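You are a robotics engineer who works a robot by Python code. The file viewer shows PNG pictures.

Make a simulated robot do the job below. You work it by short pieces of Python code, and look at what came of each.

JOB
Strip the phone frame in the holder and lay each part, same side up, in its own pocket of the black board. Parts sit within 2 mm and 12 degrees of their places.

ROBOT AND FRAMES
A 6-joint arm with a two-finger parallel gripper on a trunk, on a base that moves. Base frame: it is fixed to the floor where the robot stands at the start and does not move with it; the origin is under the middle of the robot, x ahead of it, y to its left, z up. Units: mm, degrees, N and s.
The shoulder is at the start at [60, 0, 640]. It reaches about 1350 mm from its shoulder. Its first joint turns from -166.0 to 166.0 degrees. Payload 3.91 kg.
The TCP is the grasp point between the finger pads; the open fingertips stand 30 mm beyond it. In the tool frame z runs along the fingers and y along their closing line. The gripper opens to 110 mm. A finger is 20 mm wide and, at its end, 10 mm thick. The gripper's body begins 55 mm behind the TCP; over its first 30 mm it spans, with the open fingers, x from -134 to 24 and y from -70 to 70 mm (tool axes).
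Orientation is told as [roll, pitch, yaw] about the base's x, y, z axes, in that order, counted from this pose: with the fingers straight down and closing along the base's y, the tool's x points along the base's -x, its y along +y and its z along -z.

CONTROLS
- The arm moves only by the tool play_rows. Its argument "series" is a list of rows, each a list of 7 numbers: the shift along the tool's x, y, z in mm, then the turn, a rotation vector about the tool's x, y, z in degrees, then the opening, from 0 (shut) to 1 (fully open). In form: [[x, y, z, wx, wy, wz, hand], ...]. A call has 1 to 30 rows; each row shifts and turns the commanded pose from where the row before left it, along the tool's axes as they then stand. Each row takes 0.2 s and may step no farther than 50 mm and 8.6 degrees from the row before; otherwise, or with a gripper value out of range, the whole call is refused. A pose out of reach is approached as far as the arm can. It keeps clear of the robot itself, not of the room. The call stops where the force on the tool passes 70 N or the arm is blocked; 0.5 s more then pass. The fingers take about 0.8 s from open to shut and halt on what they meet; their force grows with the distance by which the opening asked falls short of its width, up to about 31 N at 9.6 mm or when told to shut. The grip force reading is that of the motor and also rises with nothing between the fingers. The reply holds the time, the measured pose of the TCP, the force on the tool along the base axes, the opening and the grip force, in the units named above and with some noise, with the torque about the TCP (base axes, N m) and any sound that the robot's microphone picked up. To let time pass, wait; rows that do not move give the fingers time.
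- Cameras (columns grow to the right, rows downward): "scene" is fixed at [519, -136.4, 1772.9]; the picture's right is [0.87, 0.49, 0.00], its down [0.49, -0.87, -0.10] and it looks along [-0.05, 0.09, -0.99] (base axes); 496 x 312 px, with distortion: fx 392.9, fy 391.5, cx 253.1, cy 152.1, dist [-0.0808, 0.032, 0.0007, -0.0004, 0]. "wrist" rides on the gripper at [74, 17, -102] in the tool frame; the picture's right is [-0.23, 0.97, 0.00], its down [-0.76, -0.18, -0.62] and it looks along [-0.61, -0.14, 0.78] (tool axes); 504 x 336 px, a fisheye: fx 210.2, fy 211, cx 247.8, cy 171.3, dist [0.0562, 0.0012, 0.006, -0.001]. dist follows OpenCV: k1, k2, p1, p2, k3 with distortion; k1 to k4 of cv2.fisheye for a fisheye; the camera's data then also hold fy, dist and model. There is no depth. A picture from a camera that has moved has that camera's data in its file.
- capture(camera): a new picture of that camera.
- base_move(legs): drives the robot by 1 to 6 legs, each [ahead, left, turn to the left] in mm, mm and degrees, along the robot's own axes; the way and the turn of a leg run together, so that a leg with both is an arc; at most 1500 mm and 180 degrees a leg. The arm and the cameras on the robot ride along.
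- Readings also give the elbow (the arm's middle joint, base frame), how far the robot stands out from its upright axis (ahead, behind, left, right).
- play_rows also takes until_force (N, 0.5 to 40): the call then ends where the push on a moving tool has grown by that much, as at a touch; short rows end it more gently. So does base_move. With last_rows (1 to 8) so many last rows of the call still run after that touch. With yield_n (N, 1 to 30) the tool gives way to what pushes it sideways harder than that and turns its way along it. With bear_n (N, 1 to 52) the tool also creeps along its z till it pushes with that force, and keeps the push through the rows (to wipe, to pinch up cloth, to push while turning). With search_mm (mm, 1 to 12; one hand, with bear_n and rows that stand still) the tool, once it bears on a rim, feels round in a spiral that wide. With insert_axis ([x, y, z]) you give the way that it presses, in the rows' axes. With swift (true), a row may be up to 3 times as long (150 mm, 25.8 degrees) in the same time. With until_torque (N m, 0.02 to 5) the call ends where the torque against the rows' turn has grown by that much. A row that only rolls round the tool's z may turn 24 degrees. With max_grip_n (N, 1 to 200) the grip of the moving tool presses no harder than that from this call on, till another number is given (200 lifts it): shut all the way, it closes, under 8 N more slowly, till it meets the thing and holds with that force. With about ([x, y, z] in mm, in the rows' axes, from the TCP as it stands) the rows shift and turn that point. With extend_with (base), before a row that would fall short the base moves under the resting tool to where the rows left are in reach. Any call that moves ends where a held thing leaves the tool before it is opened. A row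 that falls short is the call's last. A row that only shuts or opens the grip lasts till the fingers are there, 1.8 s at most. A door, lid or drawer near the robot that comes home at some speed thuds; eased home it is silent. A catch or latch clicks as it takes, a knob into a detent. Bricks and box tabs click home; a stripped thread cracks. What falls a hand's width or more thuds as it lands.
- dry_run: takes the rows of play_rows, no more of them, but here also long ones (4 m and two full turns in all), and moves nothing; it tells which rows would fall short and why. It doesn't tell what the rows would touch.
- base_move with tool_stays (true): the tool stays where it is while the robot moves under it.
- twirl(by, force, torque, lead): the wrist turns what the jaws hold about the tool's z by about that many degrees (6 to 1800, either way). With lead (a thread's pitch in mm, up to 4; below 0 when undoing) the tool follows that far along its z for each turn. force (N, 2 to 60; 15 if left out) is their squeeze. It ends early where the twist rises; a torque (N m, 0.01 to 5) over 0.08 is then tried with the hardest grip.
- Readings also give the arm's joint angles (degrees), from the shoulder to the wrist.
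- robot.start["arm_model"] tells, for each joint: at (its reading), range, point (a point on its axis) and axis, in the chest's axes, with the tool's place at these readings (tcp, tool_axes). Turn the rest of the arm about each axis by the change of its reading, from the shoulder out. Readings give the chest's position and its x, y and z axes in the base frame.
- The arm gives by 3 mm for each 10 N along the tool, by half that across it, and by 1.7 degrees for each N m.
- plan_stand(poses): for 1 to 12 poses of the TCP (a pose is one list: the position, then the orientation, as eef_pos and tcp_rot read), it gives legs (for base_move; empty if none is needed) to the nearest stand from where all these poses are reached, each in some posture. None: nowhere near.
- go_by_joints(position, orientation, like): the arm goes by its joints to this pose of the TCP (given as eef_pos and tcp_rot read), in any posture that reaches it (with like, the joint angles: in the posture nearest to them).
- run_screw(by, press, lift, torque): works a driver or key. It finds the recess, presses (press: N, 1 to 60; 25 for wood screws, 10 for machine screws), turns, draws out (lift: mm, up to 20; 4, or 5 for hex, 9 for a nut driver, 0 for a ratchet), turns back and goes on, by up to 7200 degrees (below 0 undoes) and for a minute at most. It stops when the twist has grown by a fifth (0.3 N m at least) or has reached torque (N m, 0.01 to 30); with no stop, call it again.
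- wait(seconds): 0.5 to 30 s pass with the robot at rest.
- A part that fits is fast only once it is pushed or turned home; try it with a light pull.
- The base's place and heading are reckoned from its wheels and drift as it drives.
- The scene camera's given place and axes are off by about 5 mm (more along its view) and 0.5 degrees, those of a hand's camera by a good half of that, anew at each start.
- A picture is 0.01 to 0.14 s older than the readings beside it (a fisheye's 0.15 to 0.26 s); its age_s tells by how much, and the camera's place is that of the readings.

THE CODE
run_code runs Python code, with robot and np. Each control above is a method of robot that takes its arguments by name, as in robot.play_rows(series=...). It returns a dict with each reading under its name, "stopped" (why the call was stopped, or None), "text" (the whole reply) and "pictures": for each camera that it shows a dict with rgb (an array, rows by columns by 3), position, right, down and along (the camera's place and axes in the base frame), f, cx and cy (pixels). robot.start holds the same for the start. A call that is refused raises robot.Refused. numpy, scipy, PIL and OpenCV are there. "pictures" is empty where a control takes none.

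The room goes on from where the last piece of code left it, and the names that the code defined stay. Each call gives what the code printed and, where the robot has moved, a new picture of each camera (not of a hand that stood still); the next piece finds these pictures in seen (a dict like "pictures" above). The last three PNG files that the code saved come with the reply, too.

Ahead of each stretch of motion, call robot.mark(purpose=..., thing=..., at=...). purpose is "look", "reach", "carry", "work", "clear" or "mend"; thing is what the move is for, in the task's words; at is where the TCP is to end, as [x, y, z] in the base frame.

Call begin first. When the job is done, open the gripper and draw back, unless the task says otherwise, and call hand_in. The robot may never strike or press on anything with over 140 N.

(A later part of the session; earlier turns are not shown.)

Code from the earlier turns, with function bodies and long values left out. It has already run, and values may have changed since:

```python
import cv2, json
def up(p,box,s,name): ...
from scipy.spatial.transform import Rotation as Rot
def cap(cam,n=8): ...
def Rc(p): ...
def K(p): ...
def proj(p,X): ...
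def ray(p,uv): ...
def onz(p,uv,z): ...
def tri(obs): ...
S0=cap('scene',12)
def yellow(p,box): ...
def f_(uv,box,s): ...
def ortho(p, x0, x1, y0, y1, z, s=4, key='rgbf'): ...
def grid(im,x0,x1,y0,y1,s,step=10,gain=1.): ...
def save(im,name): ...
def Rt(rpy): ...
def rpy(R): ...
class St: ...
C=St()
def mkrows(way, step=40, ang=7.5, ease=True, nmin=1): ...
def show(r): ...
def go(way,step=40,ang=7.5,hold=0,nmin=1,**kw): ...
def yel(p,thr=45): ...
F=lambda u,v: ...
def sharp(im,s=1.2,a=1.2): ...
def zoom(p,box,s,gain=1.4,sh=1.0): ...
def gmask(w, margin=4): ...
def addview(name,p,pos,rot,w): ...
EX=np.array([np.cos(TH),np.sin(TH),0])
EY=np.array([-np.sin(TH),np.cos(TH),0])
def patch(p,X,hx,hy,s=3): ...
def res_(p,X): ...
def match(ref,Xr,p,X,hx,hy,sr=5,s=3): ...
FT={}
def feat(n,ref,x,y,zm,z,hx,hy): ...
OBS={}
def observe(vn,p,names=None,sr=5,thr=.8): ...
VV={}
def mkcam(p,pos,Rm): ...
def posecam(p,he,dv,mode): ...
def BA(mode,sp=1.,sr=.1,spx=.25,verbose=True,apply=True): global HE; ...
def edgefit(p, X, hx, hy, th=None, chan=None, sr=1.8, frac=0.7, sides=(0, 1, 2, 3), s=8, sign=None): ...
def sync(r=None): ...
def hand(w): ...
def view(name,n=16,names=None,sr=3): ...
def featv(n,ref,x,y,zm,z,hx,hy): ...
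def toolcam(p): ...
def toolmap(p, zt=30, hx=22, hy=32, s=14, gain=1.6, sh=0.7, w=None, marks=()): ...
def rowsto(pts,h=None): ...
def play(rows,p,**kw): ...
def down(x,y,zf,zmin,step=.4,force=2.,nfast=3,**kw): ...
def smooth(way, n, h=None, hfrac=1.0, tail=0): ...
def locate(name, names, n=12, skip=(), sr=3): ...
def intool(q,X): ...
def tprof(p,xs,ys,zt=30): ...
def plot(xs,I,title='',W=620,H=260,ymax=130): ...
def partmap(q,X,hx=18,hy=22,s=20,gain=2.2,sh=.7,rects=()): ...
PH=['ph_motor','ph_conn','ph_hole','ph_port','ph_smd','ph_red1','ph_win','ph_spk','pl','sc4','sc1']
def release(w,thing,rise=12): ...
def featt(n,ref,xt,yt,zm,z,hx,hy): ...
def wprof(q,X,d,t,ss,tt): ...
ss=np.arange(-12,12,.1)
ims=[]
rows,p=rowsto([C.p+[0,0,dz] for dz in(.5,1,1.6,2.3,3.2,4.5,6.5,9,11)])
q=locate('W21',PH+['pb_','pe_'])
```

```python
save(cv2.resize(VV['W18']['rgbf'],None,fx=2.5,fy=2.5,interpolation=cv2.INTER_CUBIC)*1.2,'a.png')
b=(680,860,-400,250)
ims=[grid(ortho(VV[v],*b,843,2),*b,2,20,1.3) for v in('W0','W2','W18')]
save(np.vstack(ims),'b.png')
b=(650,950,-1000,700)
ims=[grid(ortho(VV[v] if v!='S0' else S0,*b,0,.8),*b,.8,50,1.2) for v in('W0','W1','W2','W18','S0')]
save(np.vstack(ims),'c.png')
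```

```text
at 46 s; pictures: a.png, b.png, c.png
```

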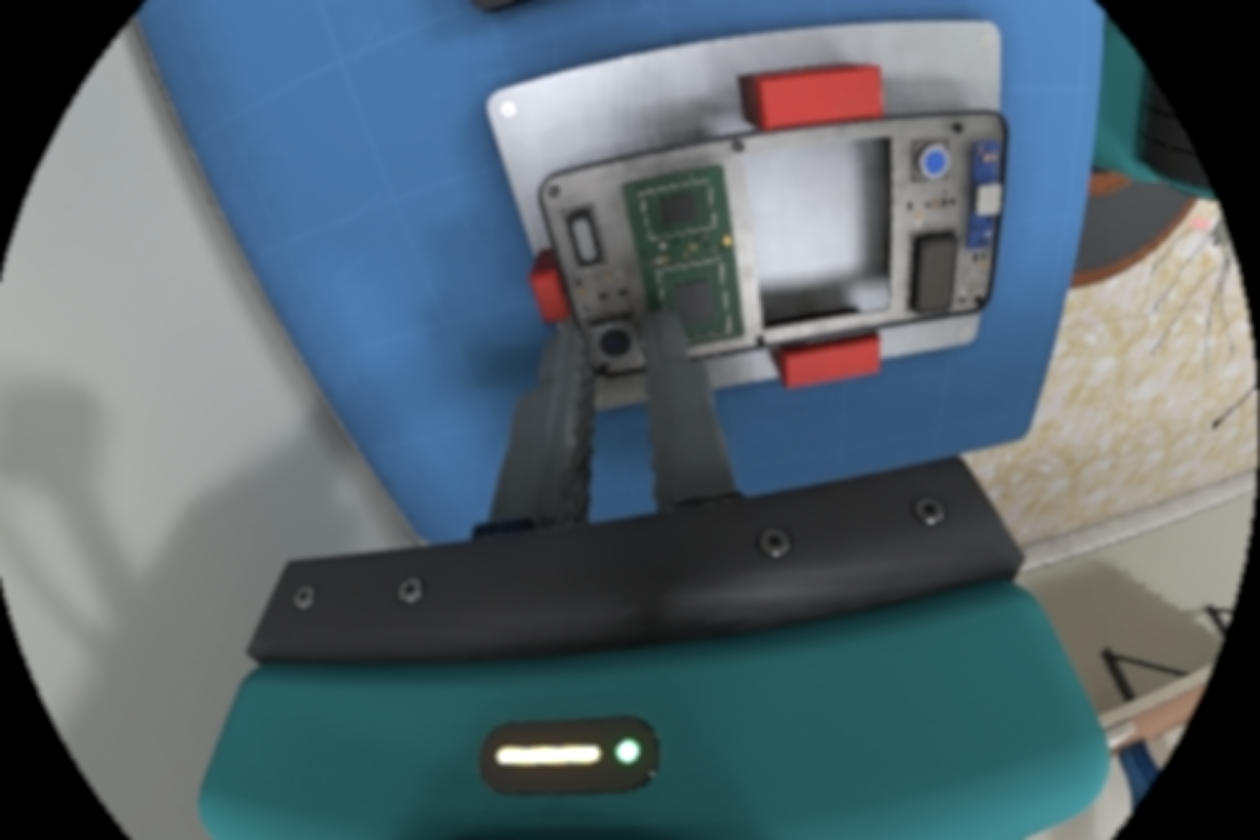

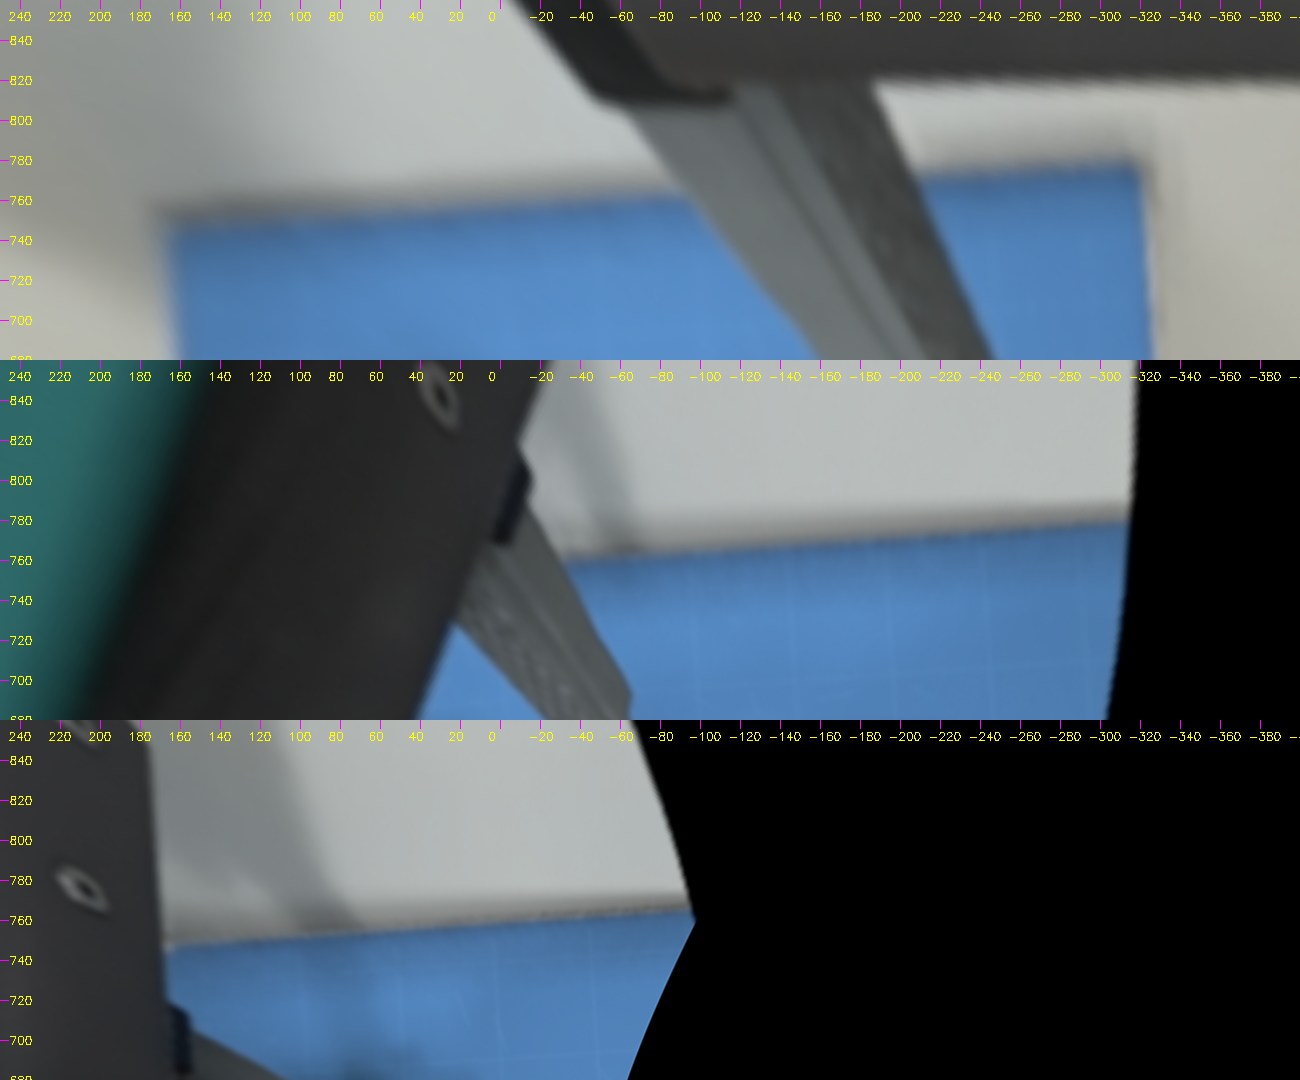

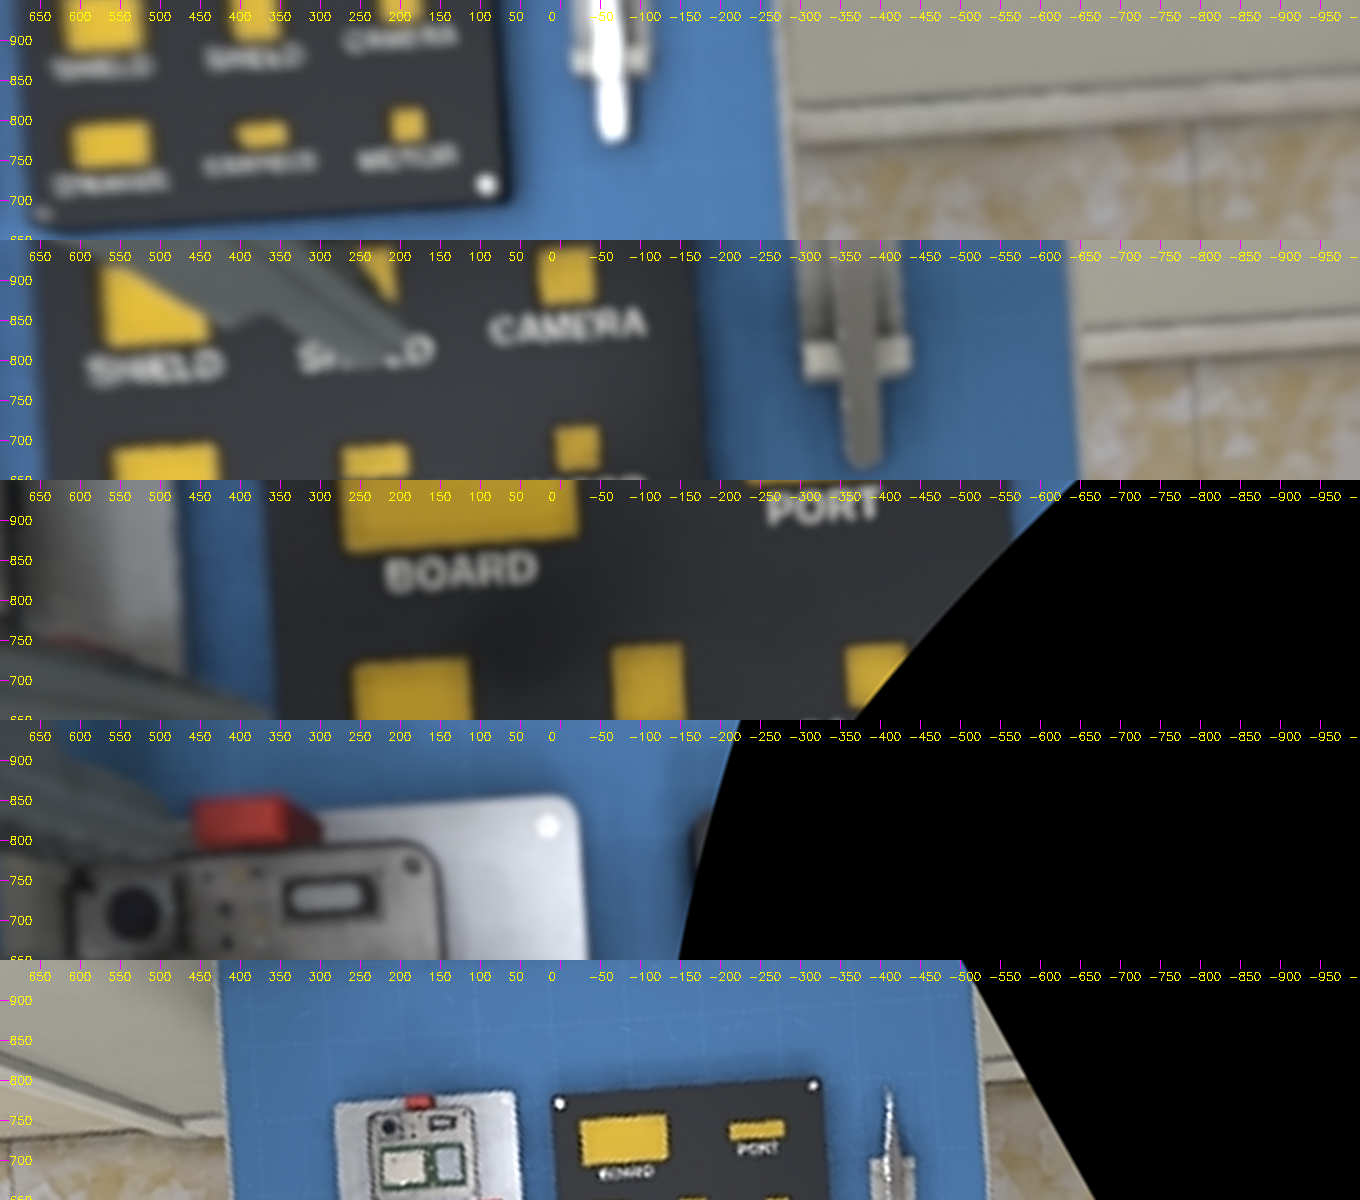

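```python
def smoothR(way,n,yaw1,h=None,h_span=(0,.6),r_span=(0,.9),tail=1):
    from math import comb
    P=np.array([C.p]+[list(w) for w in way],float);m=len(P)-1
    tt=np.linspace(0,1,400);B=sum(comb(m,k)*(tt**k*(1-tt)**(m-k))[:,None]*P[k] for k in range(m+1))
    L=np.r_[0,np.cumsum(np.linalg.norm(np.diff(B,axis=0),axis=1))];t=np.arange(1,n+1)/n;s=t*t*(3-2*t)
    pts=np.stack([np.interp(s*L[-1],L,B[:,k]) for k in range(3)],1)
    y0=rpy(C.R)[2];u=np.clip((t-r_span[0])/(r_span[1]-r_span[0]),0,1);u=.6*u+.4*u*u*(3-2*u)
    rows=[];p=C.p.copy();R=C.R.copy();h=C.h if h is None else h
    for i in range(n):
        Rn=Rt([0,0,y0+(yaw1-y0)*u[i]]);g=C.h+(h-C.h)*np.clip((t[i]-h_span[0])/(h_span[1]-h_span[0]),0,1)
        rows.append([*map(float,R.T@(pts[i]-p)),*map(float,np.degrees(Rot.from_matrix(R.T@Rn).as_rotvec())),float(g)]);p,R=pts[i],Rn
    rows+=[[0,0,0,0,0,0,float(h)]]*tail
    return rows,p,R
robot.mark(purpose='mend',thing='logic board, to be gripped by its ends so the camera module comes free',at=[598.5,30.5,898])
rows,p,R=smoothR([[618,47,917],[598.5,30.5,917],[598.5,30.5,906.5]],14,4,h=hand(58.5),h_span=(0.05,.7),r_span=(0,.95))
print(np.round(rows,1).T)
r=play(rows,p);C.R=R;print(r['stands out'])
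FL=['ph_hole','ph_smd','ph_win','ph_portR','ph_motor','pb_','pl','pn_','pe_','sc1','sc4']
q=locate('W22',FL);C.p=q['T'].copy()
for k in OBS:
    if k[0]=='W22': print(k[1],np.round(proj(q,FT[k[1]]['X'])-OBS[k][0],2),end='; ')
save(toolmap(q,q['T'][2]-868.3,hx=26,hy=42,s=14,gain=1.8),'a.png');save(zoom(q,(130,0,400,210),5,1.3,.7),'b.png')
```

```text
[[ 0.2  0.7  1.3  2.1  2.9  3.6  4.   4.2  4.   3.4  2.5  1.3  0.3  0.   0. ]
 [ 0.3  0.9  1.4  1.7  1.8  1.5  1.1  0.5 -0.1 -0.6 -0.8 -0.6 -0.2 -0.   0. ]
 [-0.5 -1.2 -1.6 -1.7 -1.4 -1.1 -0.6 -0.   0.6  1.2  1.8  2.1  1.6  0.6  0. ]
 [ 0.   0.   0.   0.   0.   0.   0.   0.   0.   0.   0.   0.   0.   0.   0. ]
 [ 0.   0.   0.   0.   0.   0.   0.   0.   0.   0.   0.   0.   0.   0.   0. ]
 [ 4.6  5.7  6.5  7.2  7.7  8.   8.1  8.   7.8  7.4  6.8  6.   5.   1.3  0. ]
 [ 0.   0.1  0.1  0.2  0.3  0.3  0.4  0.4  0.5  0.5  0.5  0.5  0.5  0.5  0.5]]
t 48.8 pos [598.1, 29.6, 904.8] rot [0.3, 0.1, 4.0] F [1.3, -0.3, -0.5] M [0.04, 0.0, -0.04] w 58.3 gf 0.0 stop None
[732.0, 305.0, 305.0, 305.0]
W22 T [598.83  31.17 904.17] dv [ 0.73  1.57 -0.63  0.02  0.07  0.48] n 10 rms 0.39
sc1 [ 0.18 -0.03]; ph_hole1 [-0.56  0.21]; ph_smd [-0.74  0.07]; ph_hole3 [-0.28  0.14]; ph_win [-0.28 -0.05]; pb_gold [ 0.2  -0.02]; pb_dots [ 0.48 -0.22]; pb_fence [0.19 0.24]; pe_mesh [ 0.16 -0.11]; pn_dots2 [ 1.13 -0.49];
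at 49 s; pictures: scene, wrist, a.png, b.png
```

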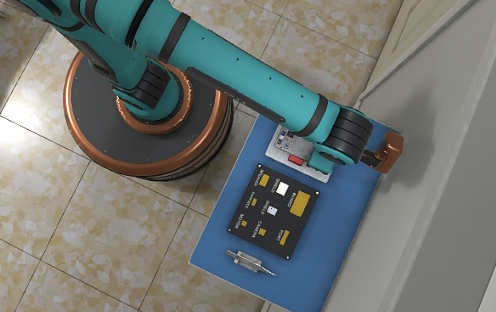

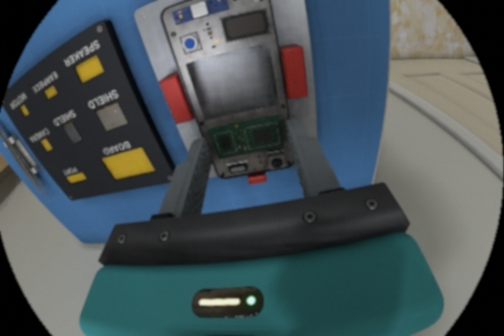

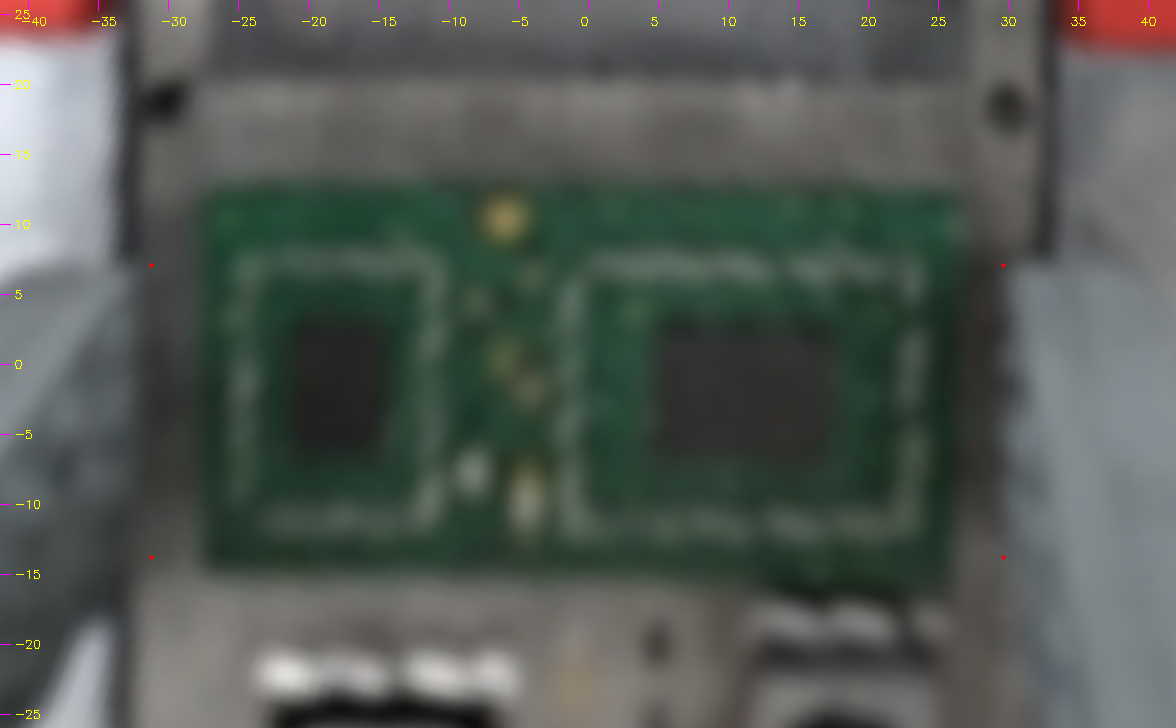

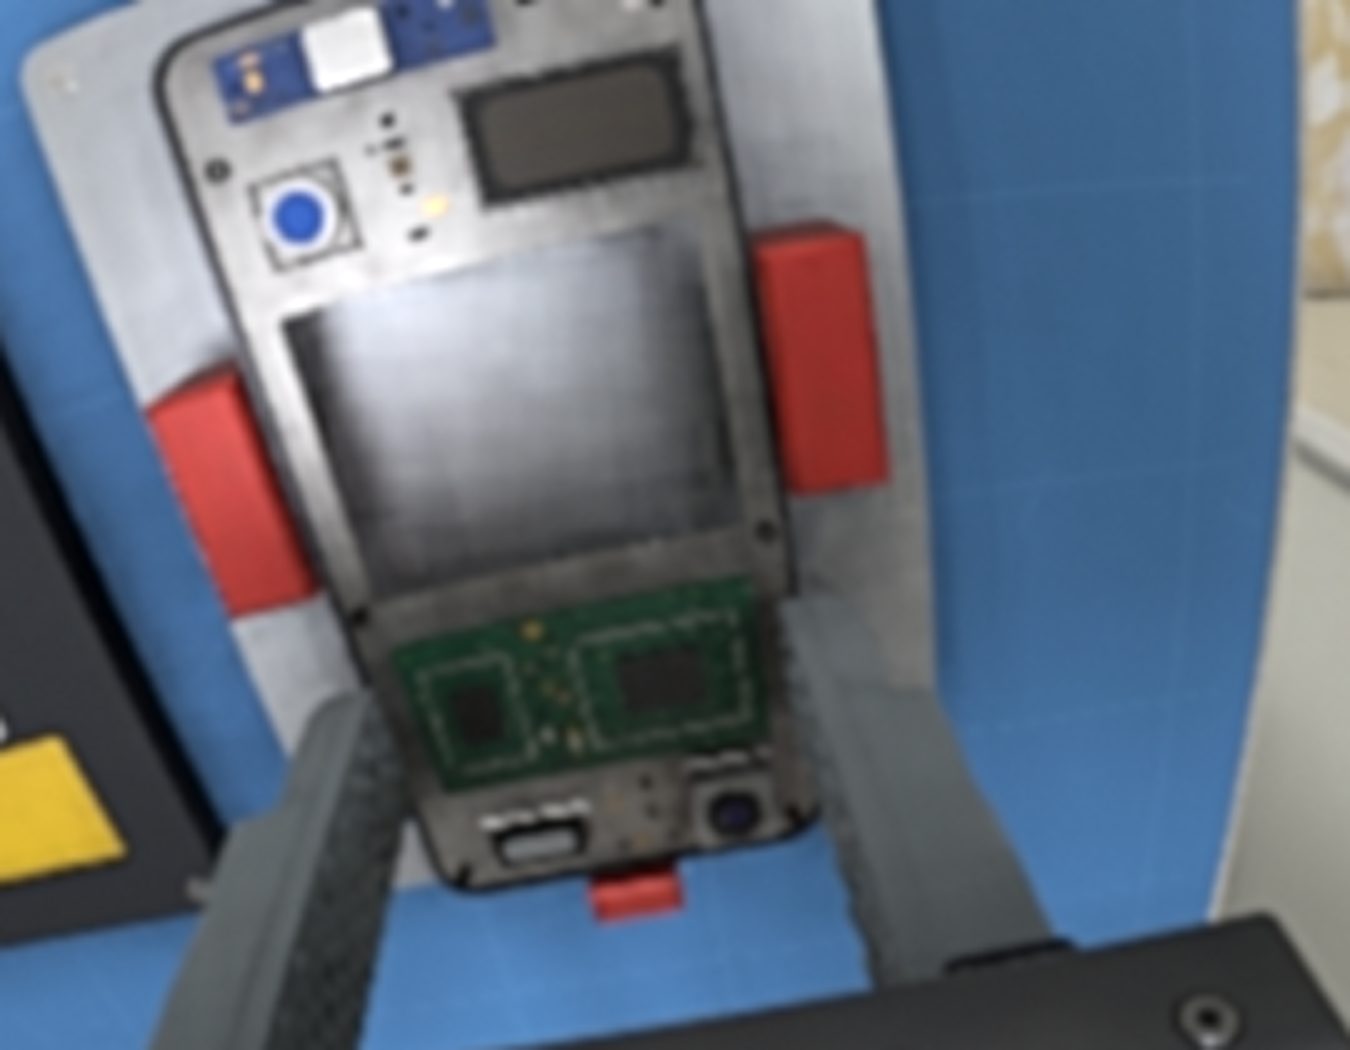

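```python
r=down(C.p[0]+.3,C.p[1]-.5,900.3,894,step=.35,nfast=3)
q=locate('W23',FL);C.p=q['T'].copy()
save(toolmap(q,q['T'][2]-868.3,hx=26,hy=42,s=14,gain=1.8),'a.png')
```

```text
t 51.2 pos [598.9, 29.5, 898.9] rot [0.3, 0.1, 4.0] F [0.7, 0.0, -0.2] M [-0.04, -0.01, 0.02] w 58.5 gf 0.1 stop stopped in row 10: the force on the tool changed by as much as was asked; the commanded pose now lies on the row's line, as far along as the tool got
W23 T [598.77  30.42 898.62] dv [-0.13  0.92 -0.28  0.05  0.03  0.1 ] n 10 rms 0.25
at 51 s; pictures: scene, wrist, a.png
```

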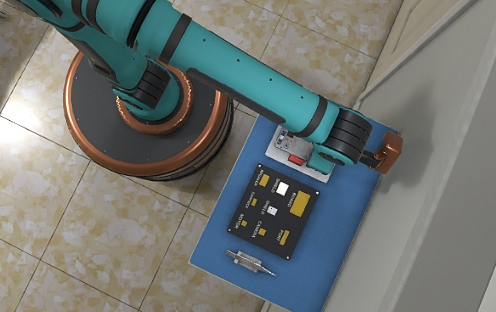

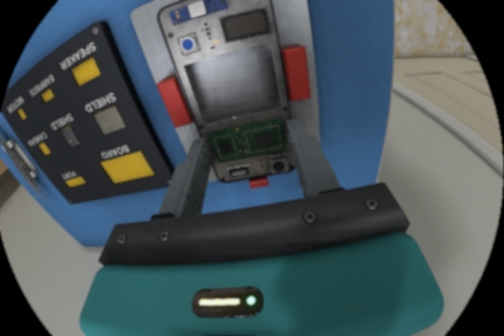

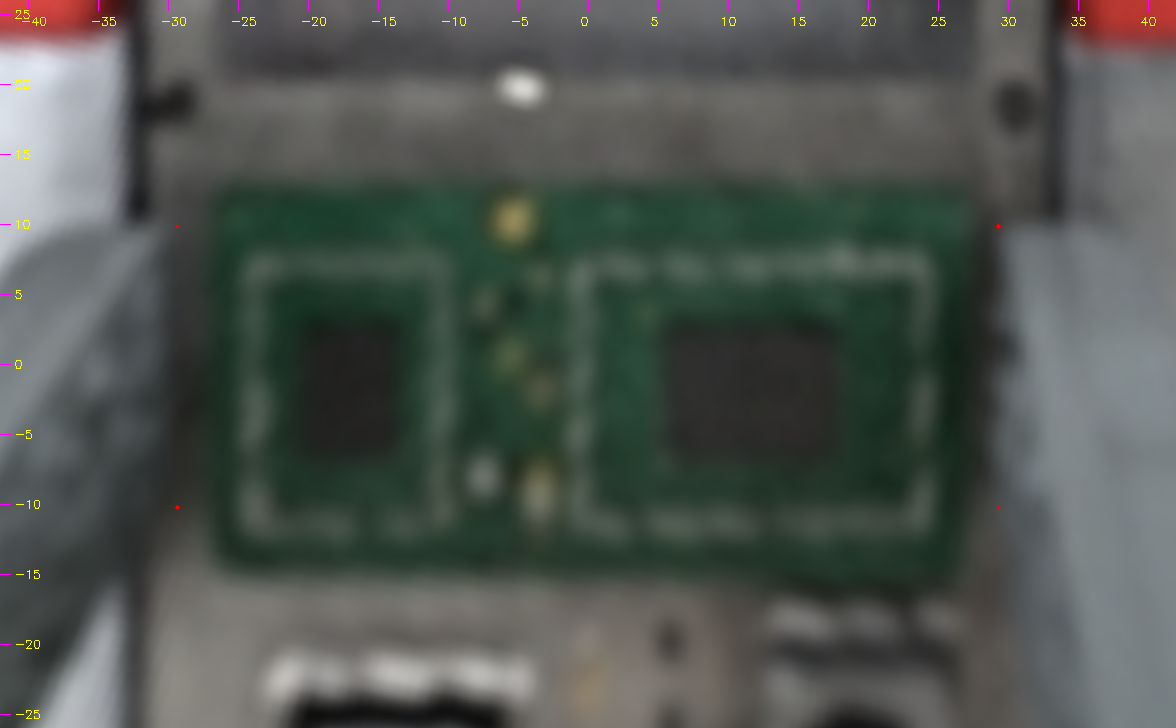

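```python
rows,p=rowsto([C.p+[0,.2,-.6]],0.0)
r=play(rows,p,max_grip_n=18)
q=locate('W24',FL);C.p=q['T'].copy()
save(toolmap(q,q['T'][2]-868.3,hx=26,hy=42,s=14,gain=1.8),'a.png')
```

```text
t 51.9 pos [598.4, 30.7, 899.3] rot [0.3, 0.2, 4.0] F [-0.3, 1.8, -0.4] M [0.06, -0.01, -0.01] w 53.5 gf 16.9 stop None
W24 T [598.51  31.04 898.56] dv [ 0.11  0.34 -0.74  0.06  0.03  0.15] n 9 rms 0.35
at 52 s; pictures: scene, wrist, a.png
```

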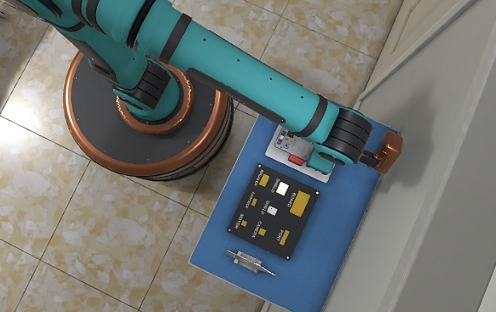

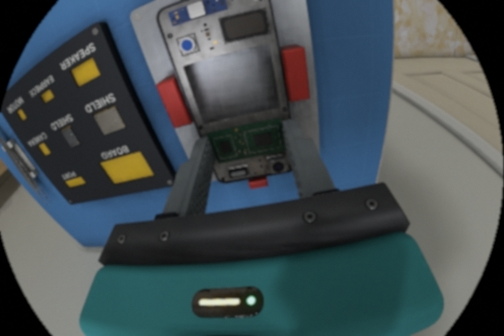

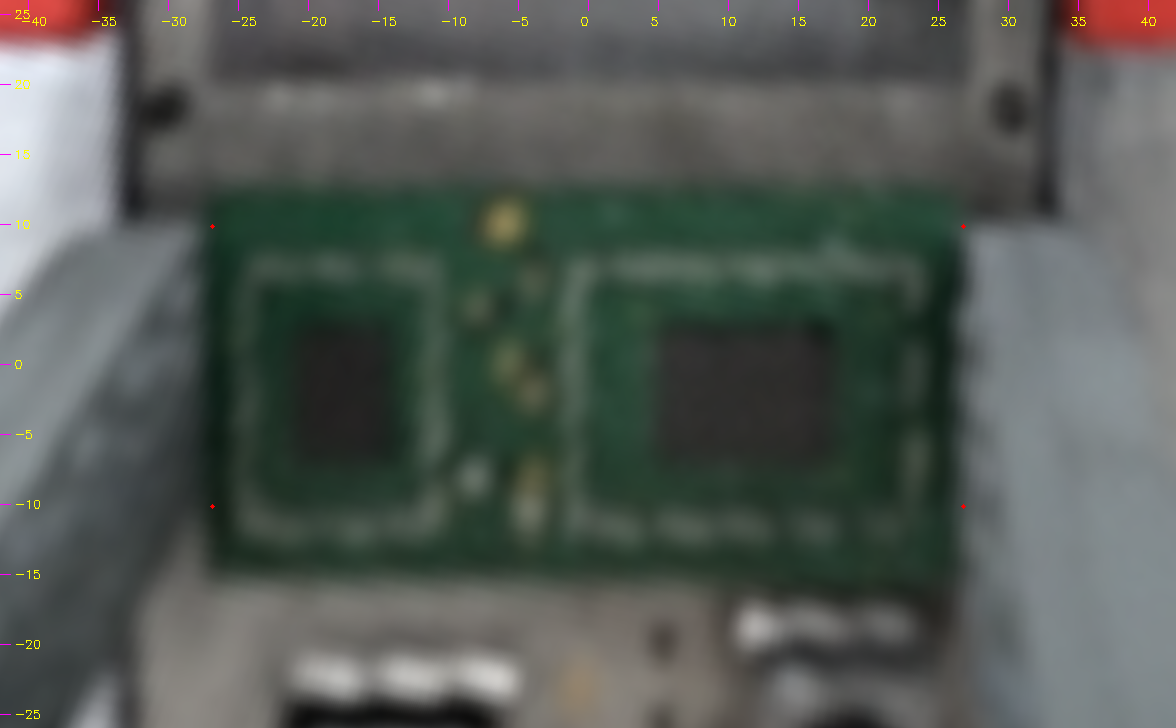

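```python
robot.mark(purpose='carry',thing='logic board to its BOARD pocket',at=[617.6,-96.6,883])
rows,p=rowsto([C.p+[0,0,dz] for dz in(.7,1.5,2.5,3.7,5.5,8,11,14)])
r=play(rows,p)
q=locate('W25',['ph_hole','ph_smd','ph_win','ph_portR','ph_motor','pl','sc1','sc4']);C.p=q['T'].copy()
save(toolmap(q,30.3,hx=26,hy=42,s=14,gain=1.8),'a.png');save(zoom(q,(130,0,400,210),5,1.3,.7),'b.png')
```

```text
t 53.4 pos [598.3, 30.1, 902.2] rot [0.3, 0.2, 4.0] F [0.2, -0.7, -0.5] M [-0.03, 0.01, -0.04] w 29.2 gf 0.0 stop stopped in row 6: the held thing left the tool; the commanded pose is now the measured one
W25 T [598.81  30.45 901.41] dv [ 0.51  0.35 -0.79  0.1  -0.02  0.08] n 6 rms 0.2
at 54 s; pictures: scene, wrist, a.png, b.png
```

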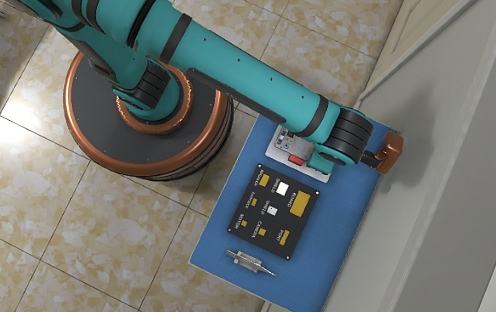

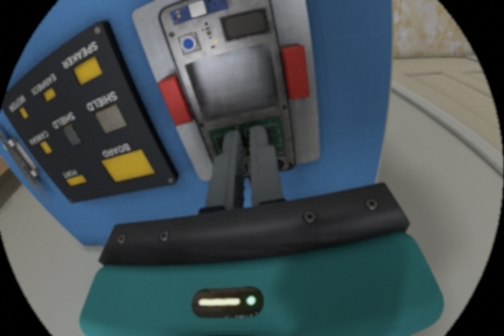

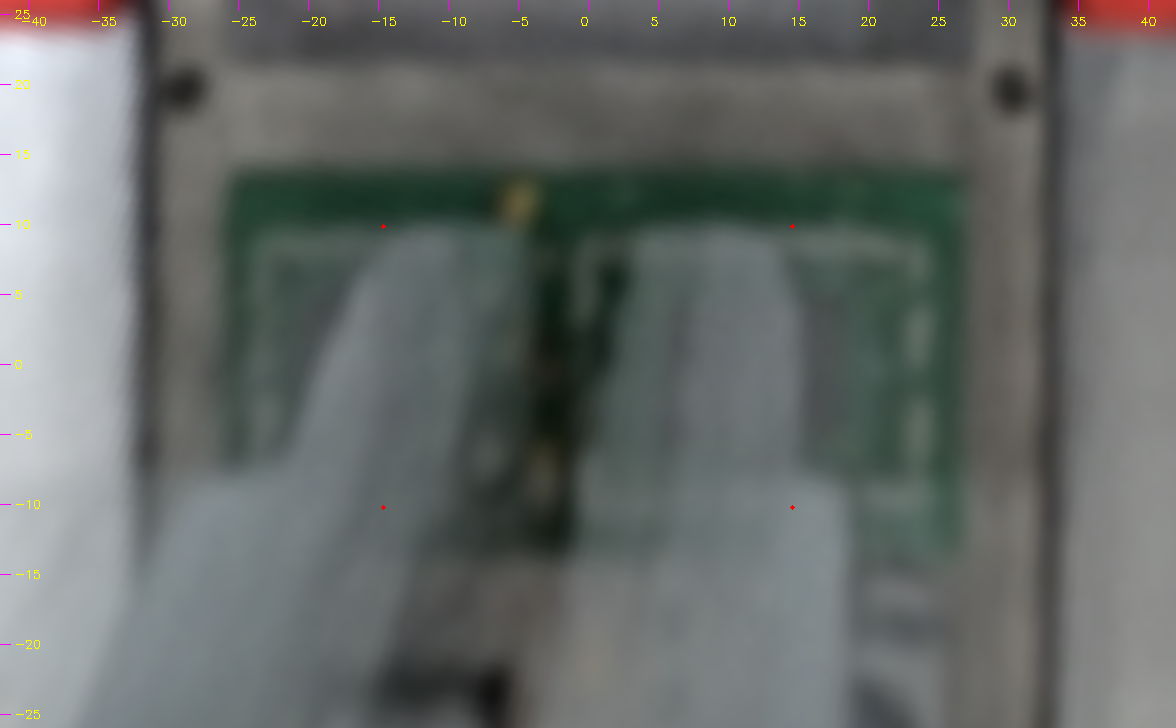

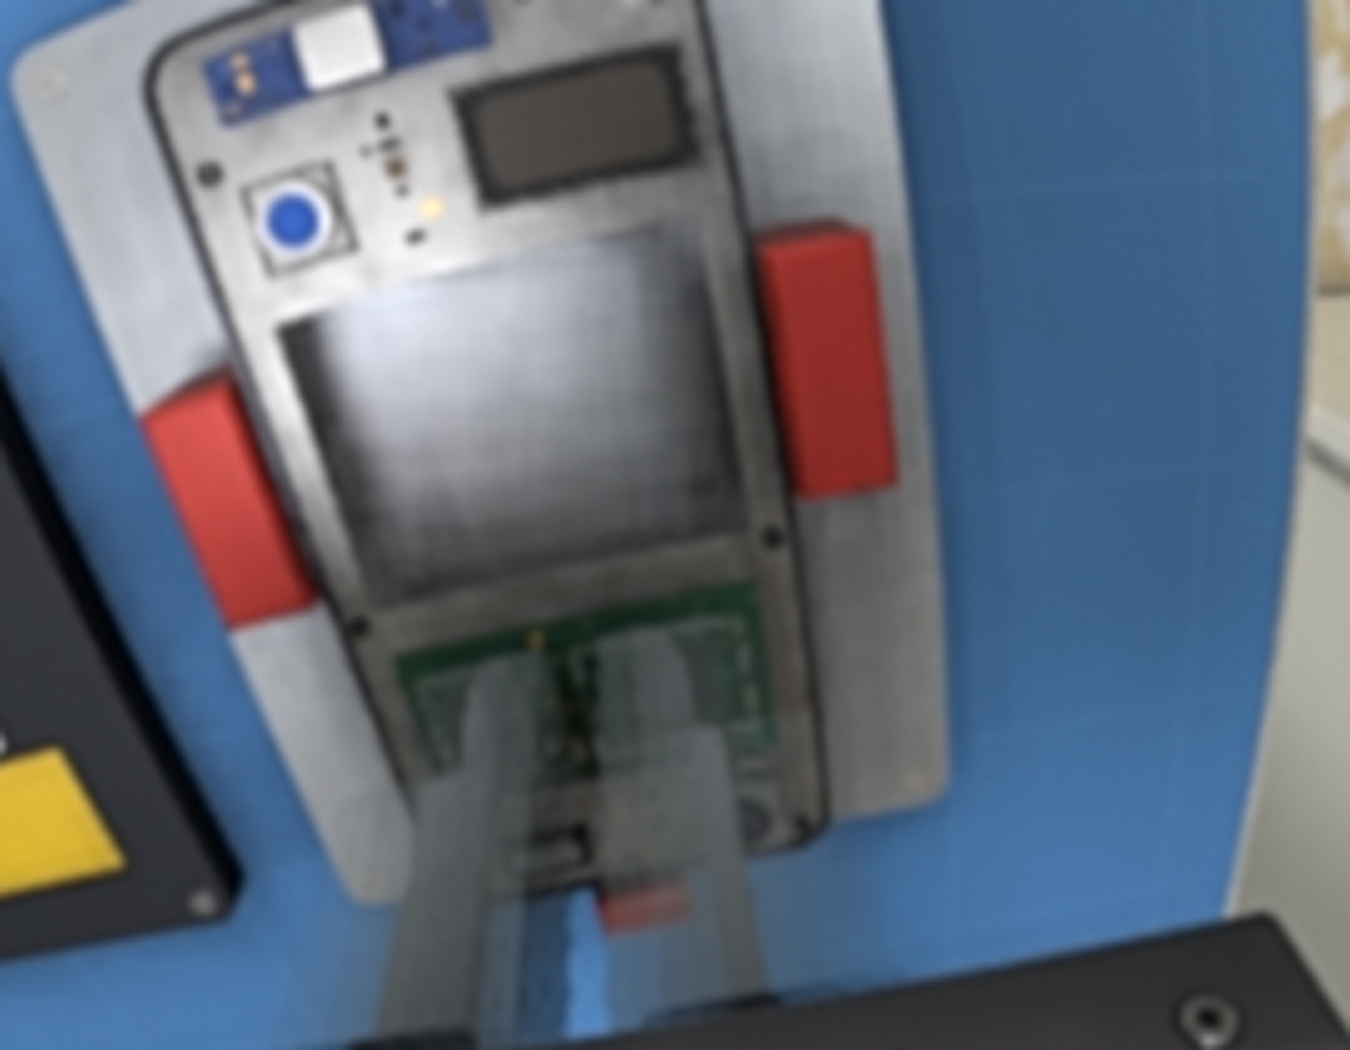

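```python
robot.mark(purpose='mend',thing='logic board, gripped anew deeper',at=[598.8,30.6,898])
rows,p=rowsto([C.p+[0,0,1.],C.p+[0,.1,1.],C.p+[0,.2,.8],C.p+[0,.2,0]],hand(57.5))
r=play(rows,p,max_grip_n=200);C.p=p
r=down(C.p[0],C.p[1],899.3,894,step=.3,nfast=2,force=5)
r=robot.wait(seconds=.5);show(r)
q=locate('W26',FL);C.p=q['T'].copy()
save(toolmap(q,q['T'][2]-868.3,hx=26,hy=42,s=14,gain=1.8),'a.png')
```

```text
t 55.3 pos [598.4, 30.2, 902.2] rot [0.5, 0.1, 4.0] F [0.3, 0.2, 0.1] M [0.0, 0.01, -0.01] w 56.8 gf 0.0 stop None
t 57.9 pos [598.5, 31.0, 899.8] rot [0.2, 0.0, 4.2] F [1.0, 0.3, 0.8] M [0.02, 0.0, 0.03] w 56.8 gf 0.0 stop stopped in row 10: the force on the tool changed by as much as was asked; the commanded pose now lies on the row's line, as far along as the tool got
t 58.4 pos [598.2, 31.2, 899.8] rot [0.2, 0.0, 4.2] F [0.9, 0.0, 1.0] M [-0.05, -0.02, 0.05] w 56.7 gf 0.4 stop None
W26 T [598.59  30.93 898.55] dv [ 0.09 -0.07 -1.25  0.05  0.05  0.04] n 9 rms 0.26
at 58 s; pictures: scene, wrist, a.png
```

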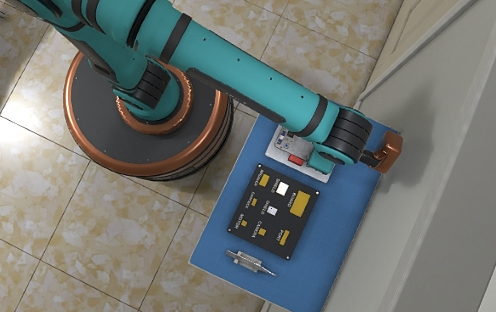

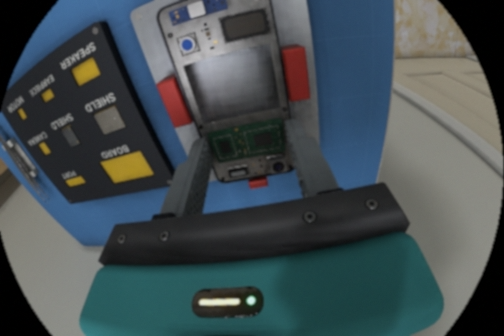

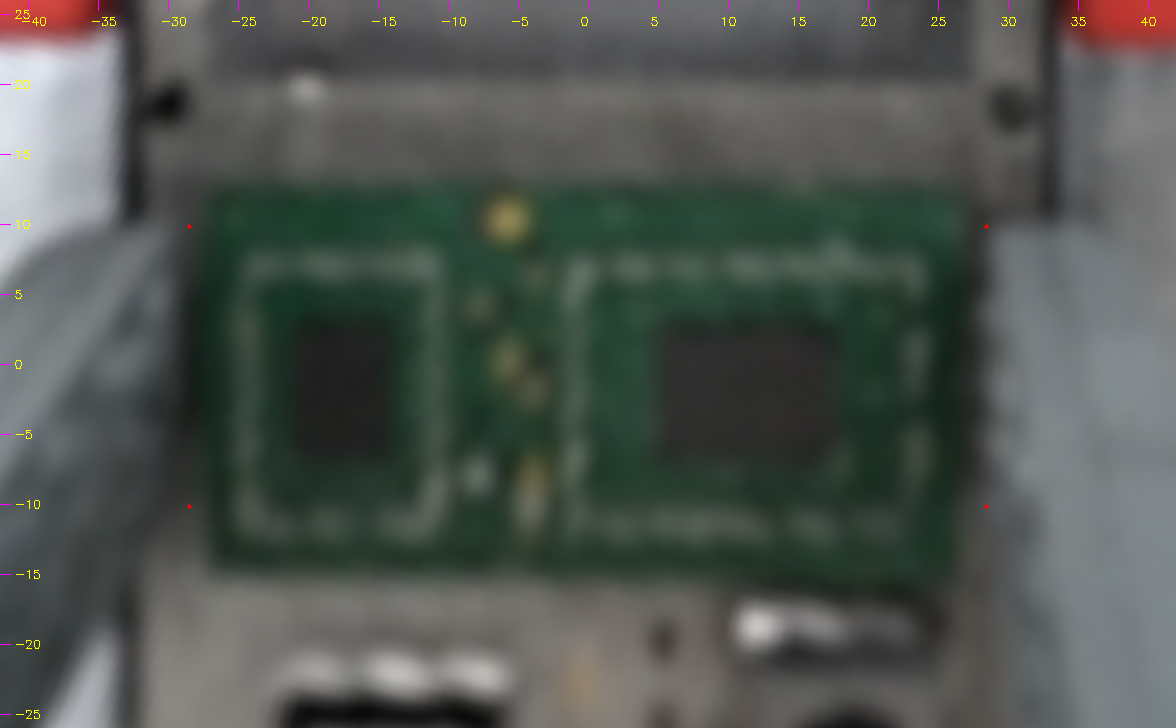

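```python
p0=C.p.copy()
rows,p=rowsto([C.p+[0,0,-1.0]]);rows+=[[0,0,0,0,0,0,0.0]]
r=play(rows,p,max_grip_n=26);C.p=p
r=robot.wait(seconds=.5);show(r)
q=locate('W27',FL)
for dz in (1.4,.8):
    rows,p=rowsto([C.p+[0,0,dz],C.p+[0,0,dz],C.p+[0,0,dz]])
    r=play(rows,p);C.p=p
    q=locate('W28',['ph_hole','ph_smd','ph_win','ph_portR','ph_motor','pl','sc1','sc4','pe_','pn_'])
    if r['stopped']:break
save(toolmap(q,30.3,hx=26,hy=42,s=14,gain=1.8),'a.png')
```

```text
t 59.1 pos [598.1, 31.3, 899.7] rot [0.2, 0.0, 4.1] F [0.8, 1.9, 2.6] M [0.02, 0.01, -0.05] w 53.1 gf 24.7 stop None
t 59.6 pos [598.1, 31.3, 899.7] rot [0.2, 0.1, 4.1] F [-0.1, 0.9, 3.5] M [0.01, -0.01, 0.0] w 53.1 gf 25.1 stop None
W27 T [598.31  31.17 898.58] dv [ 0.21 -0.13 -1.12  0.01  0.08  0.14] n 9 rms 0.37
t 60.3 pos [598.1, 31.3, 899.7] rot [0.2, 0.1, 4.1] F [-0.7, 1.1, 0.5] M [0.04, -0.02, -0.04] w 53.1 gf 24.5 stop None
W28 T [598.42  30.92 898.53] dv [ 0.32 -0.38 -1.17  0.04  0.01  0.01] n 6 rms 0.12
t 61.0 pos [598.2, 31.3, 900.1] rot [0.3, 0.1, 4.1] F [-0.5, 2.5, -1.4] M [0.05, -0.01, -0.07] w 53.1 gf 24.5 stop None
W28 T [598.41  30.97 898.55] dv [ 0.21 -0.33 -1.55  0.01  0.06  0.07] n 7 rms 0.34
at 61 s; pictures: scene, wrist, a.png
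```

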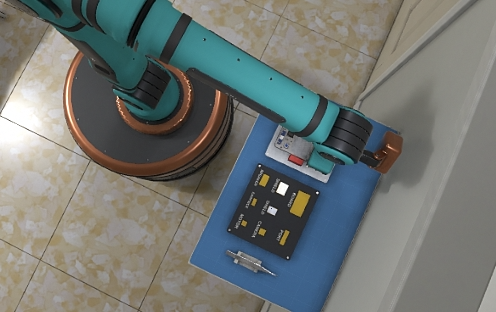

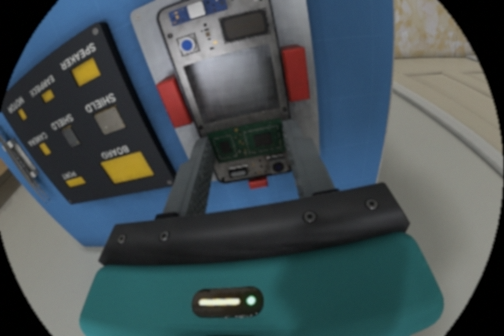

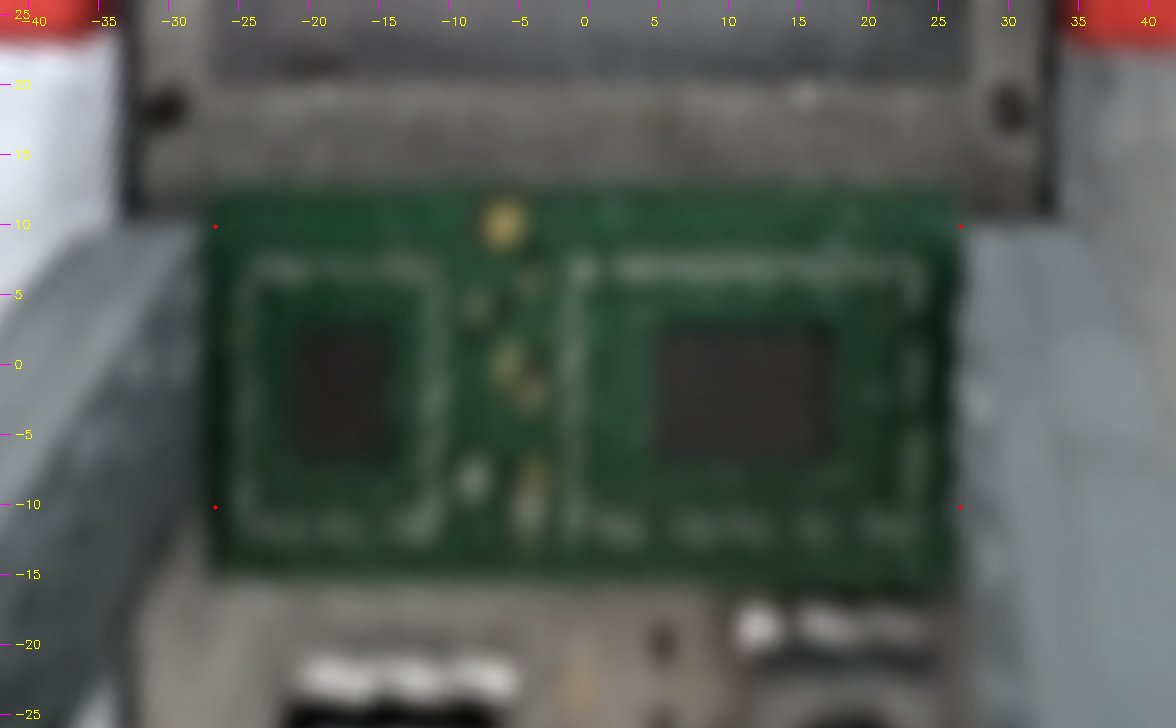

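```python
robot.mark(purpose='work',thing='logic board, pulled off its seat',at=[598.4,31,903])
FX=['ph_hole','ph_smd','ph_win','ph_portR','ph_motor','pl','sc1','sc4','pe_','pn_']
for i in range(3):
    dz=.8
    rows,p=rowsto([C.p+[0,0,dz],C.p+[0,0,dz],C.p+[0,0,dz]])
    r=play(rows,p);C.p=p
    q=locate('W28',FX)
    if r['stopped'] or 'pop' in r['text'] or q['T'][2]>899.0:break
save(toolmap(q,30.3,hx=26,hy=42,s=14,gain=1.8),'a.png')
```

```text
t 62.4 pos [598.5, 29.5, 901.5] rot [0.2, 0.1, 4.1] F [0.3, 0.6, 0.0] M [0.03, 0.02, 0.01] w 22.1 gf 0.4 stop stopped in row 3: the held thing left the tool; the commanded pose is now the measured one
W28 T [598.33  30.19 901.24] dv [-0.17  0.69 -0.26  0.09 -0.04  0.06] n 6 rms 0.19
at 63 s; pictures: scene, wrist, a.png
```

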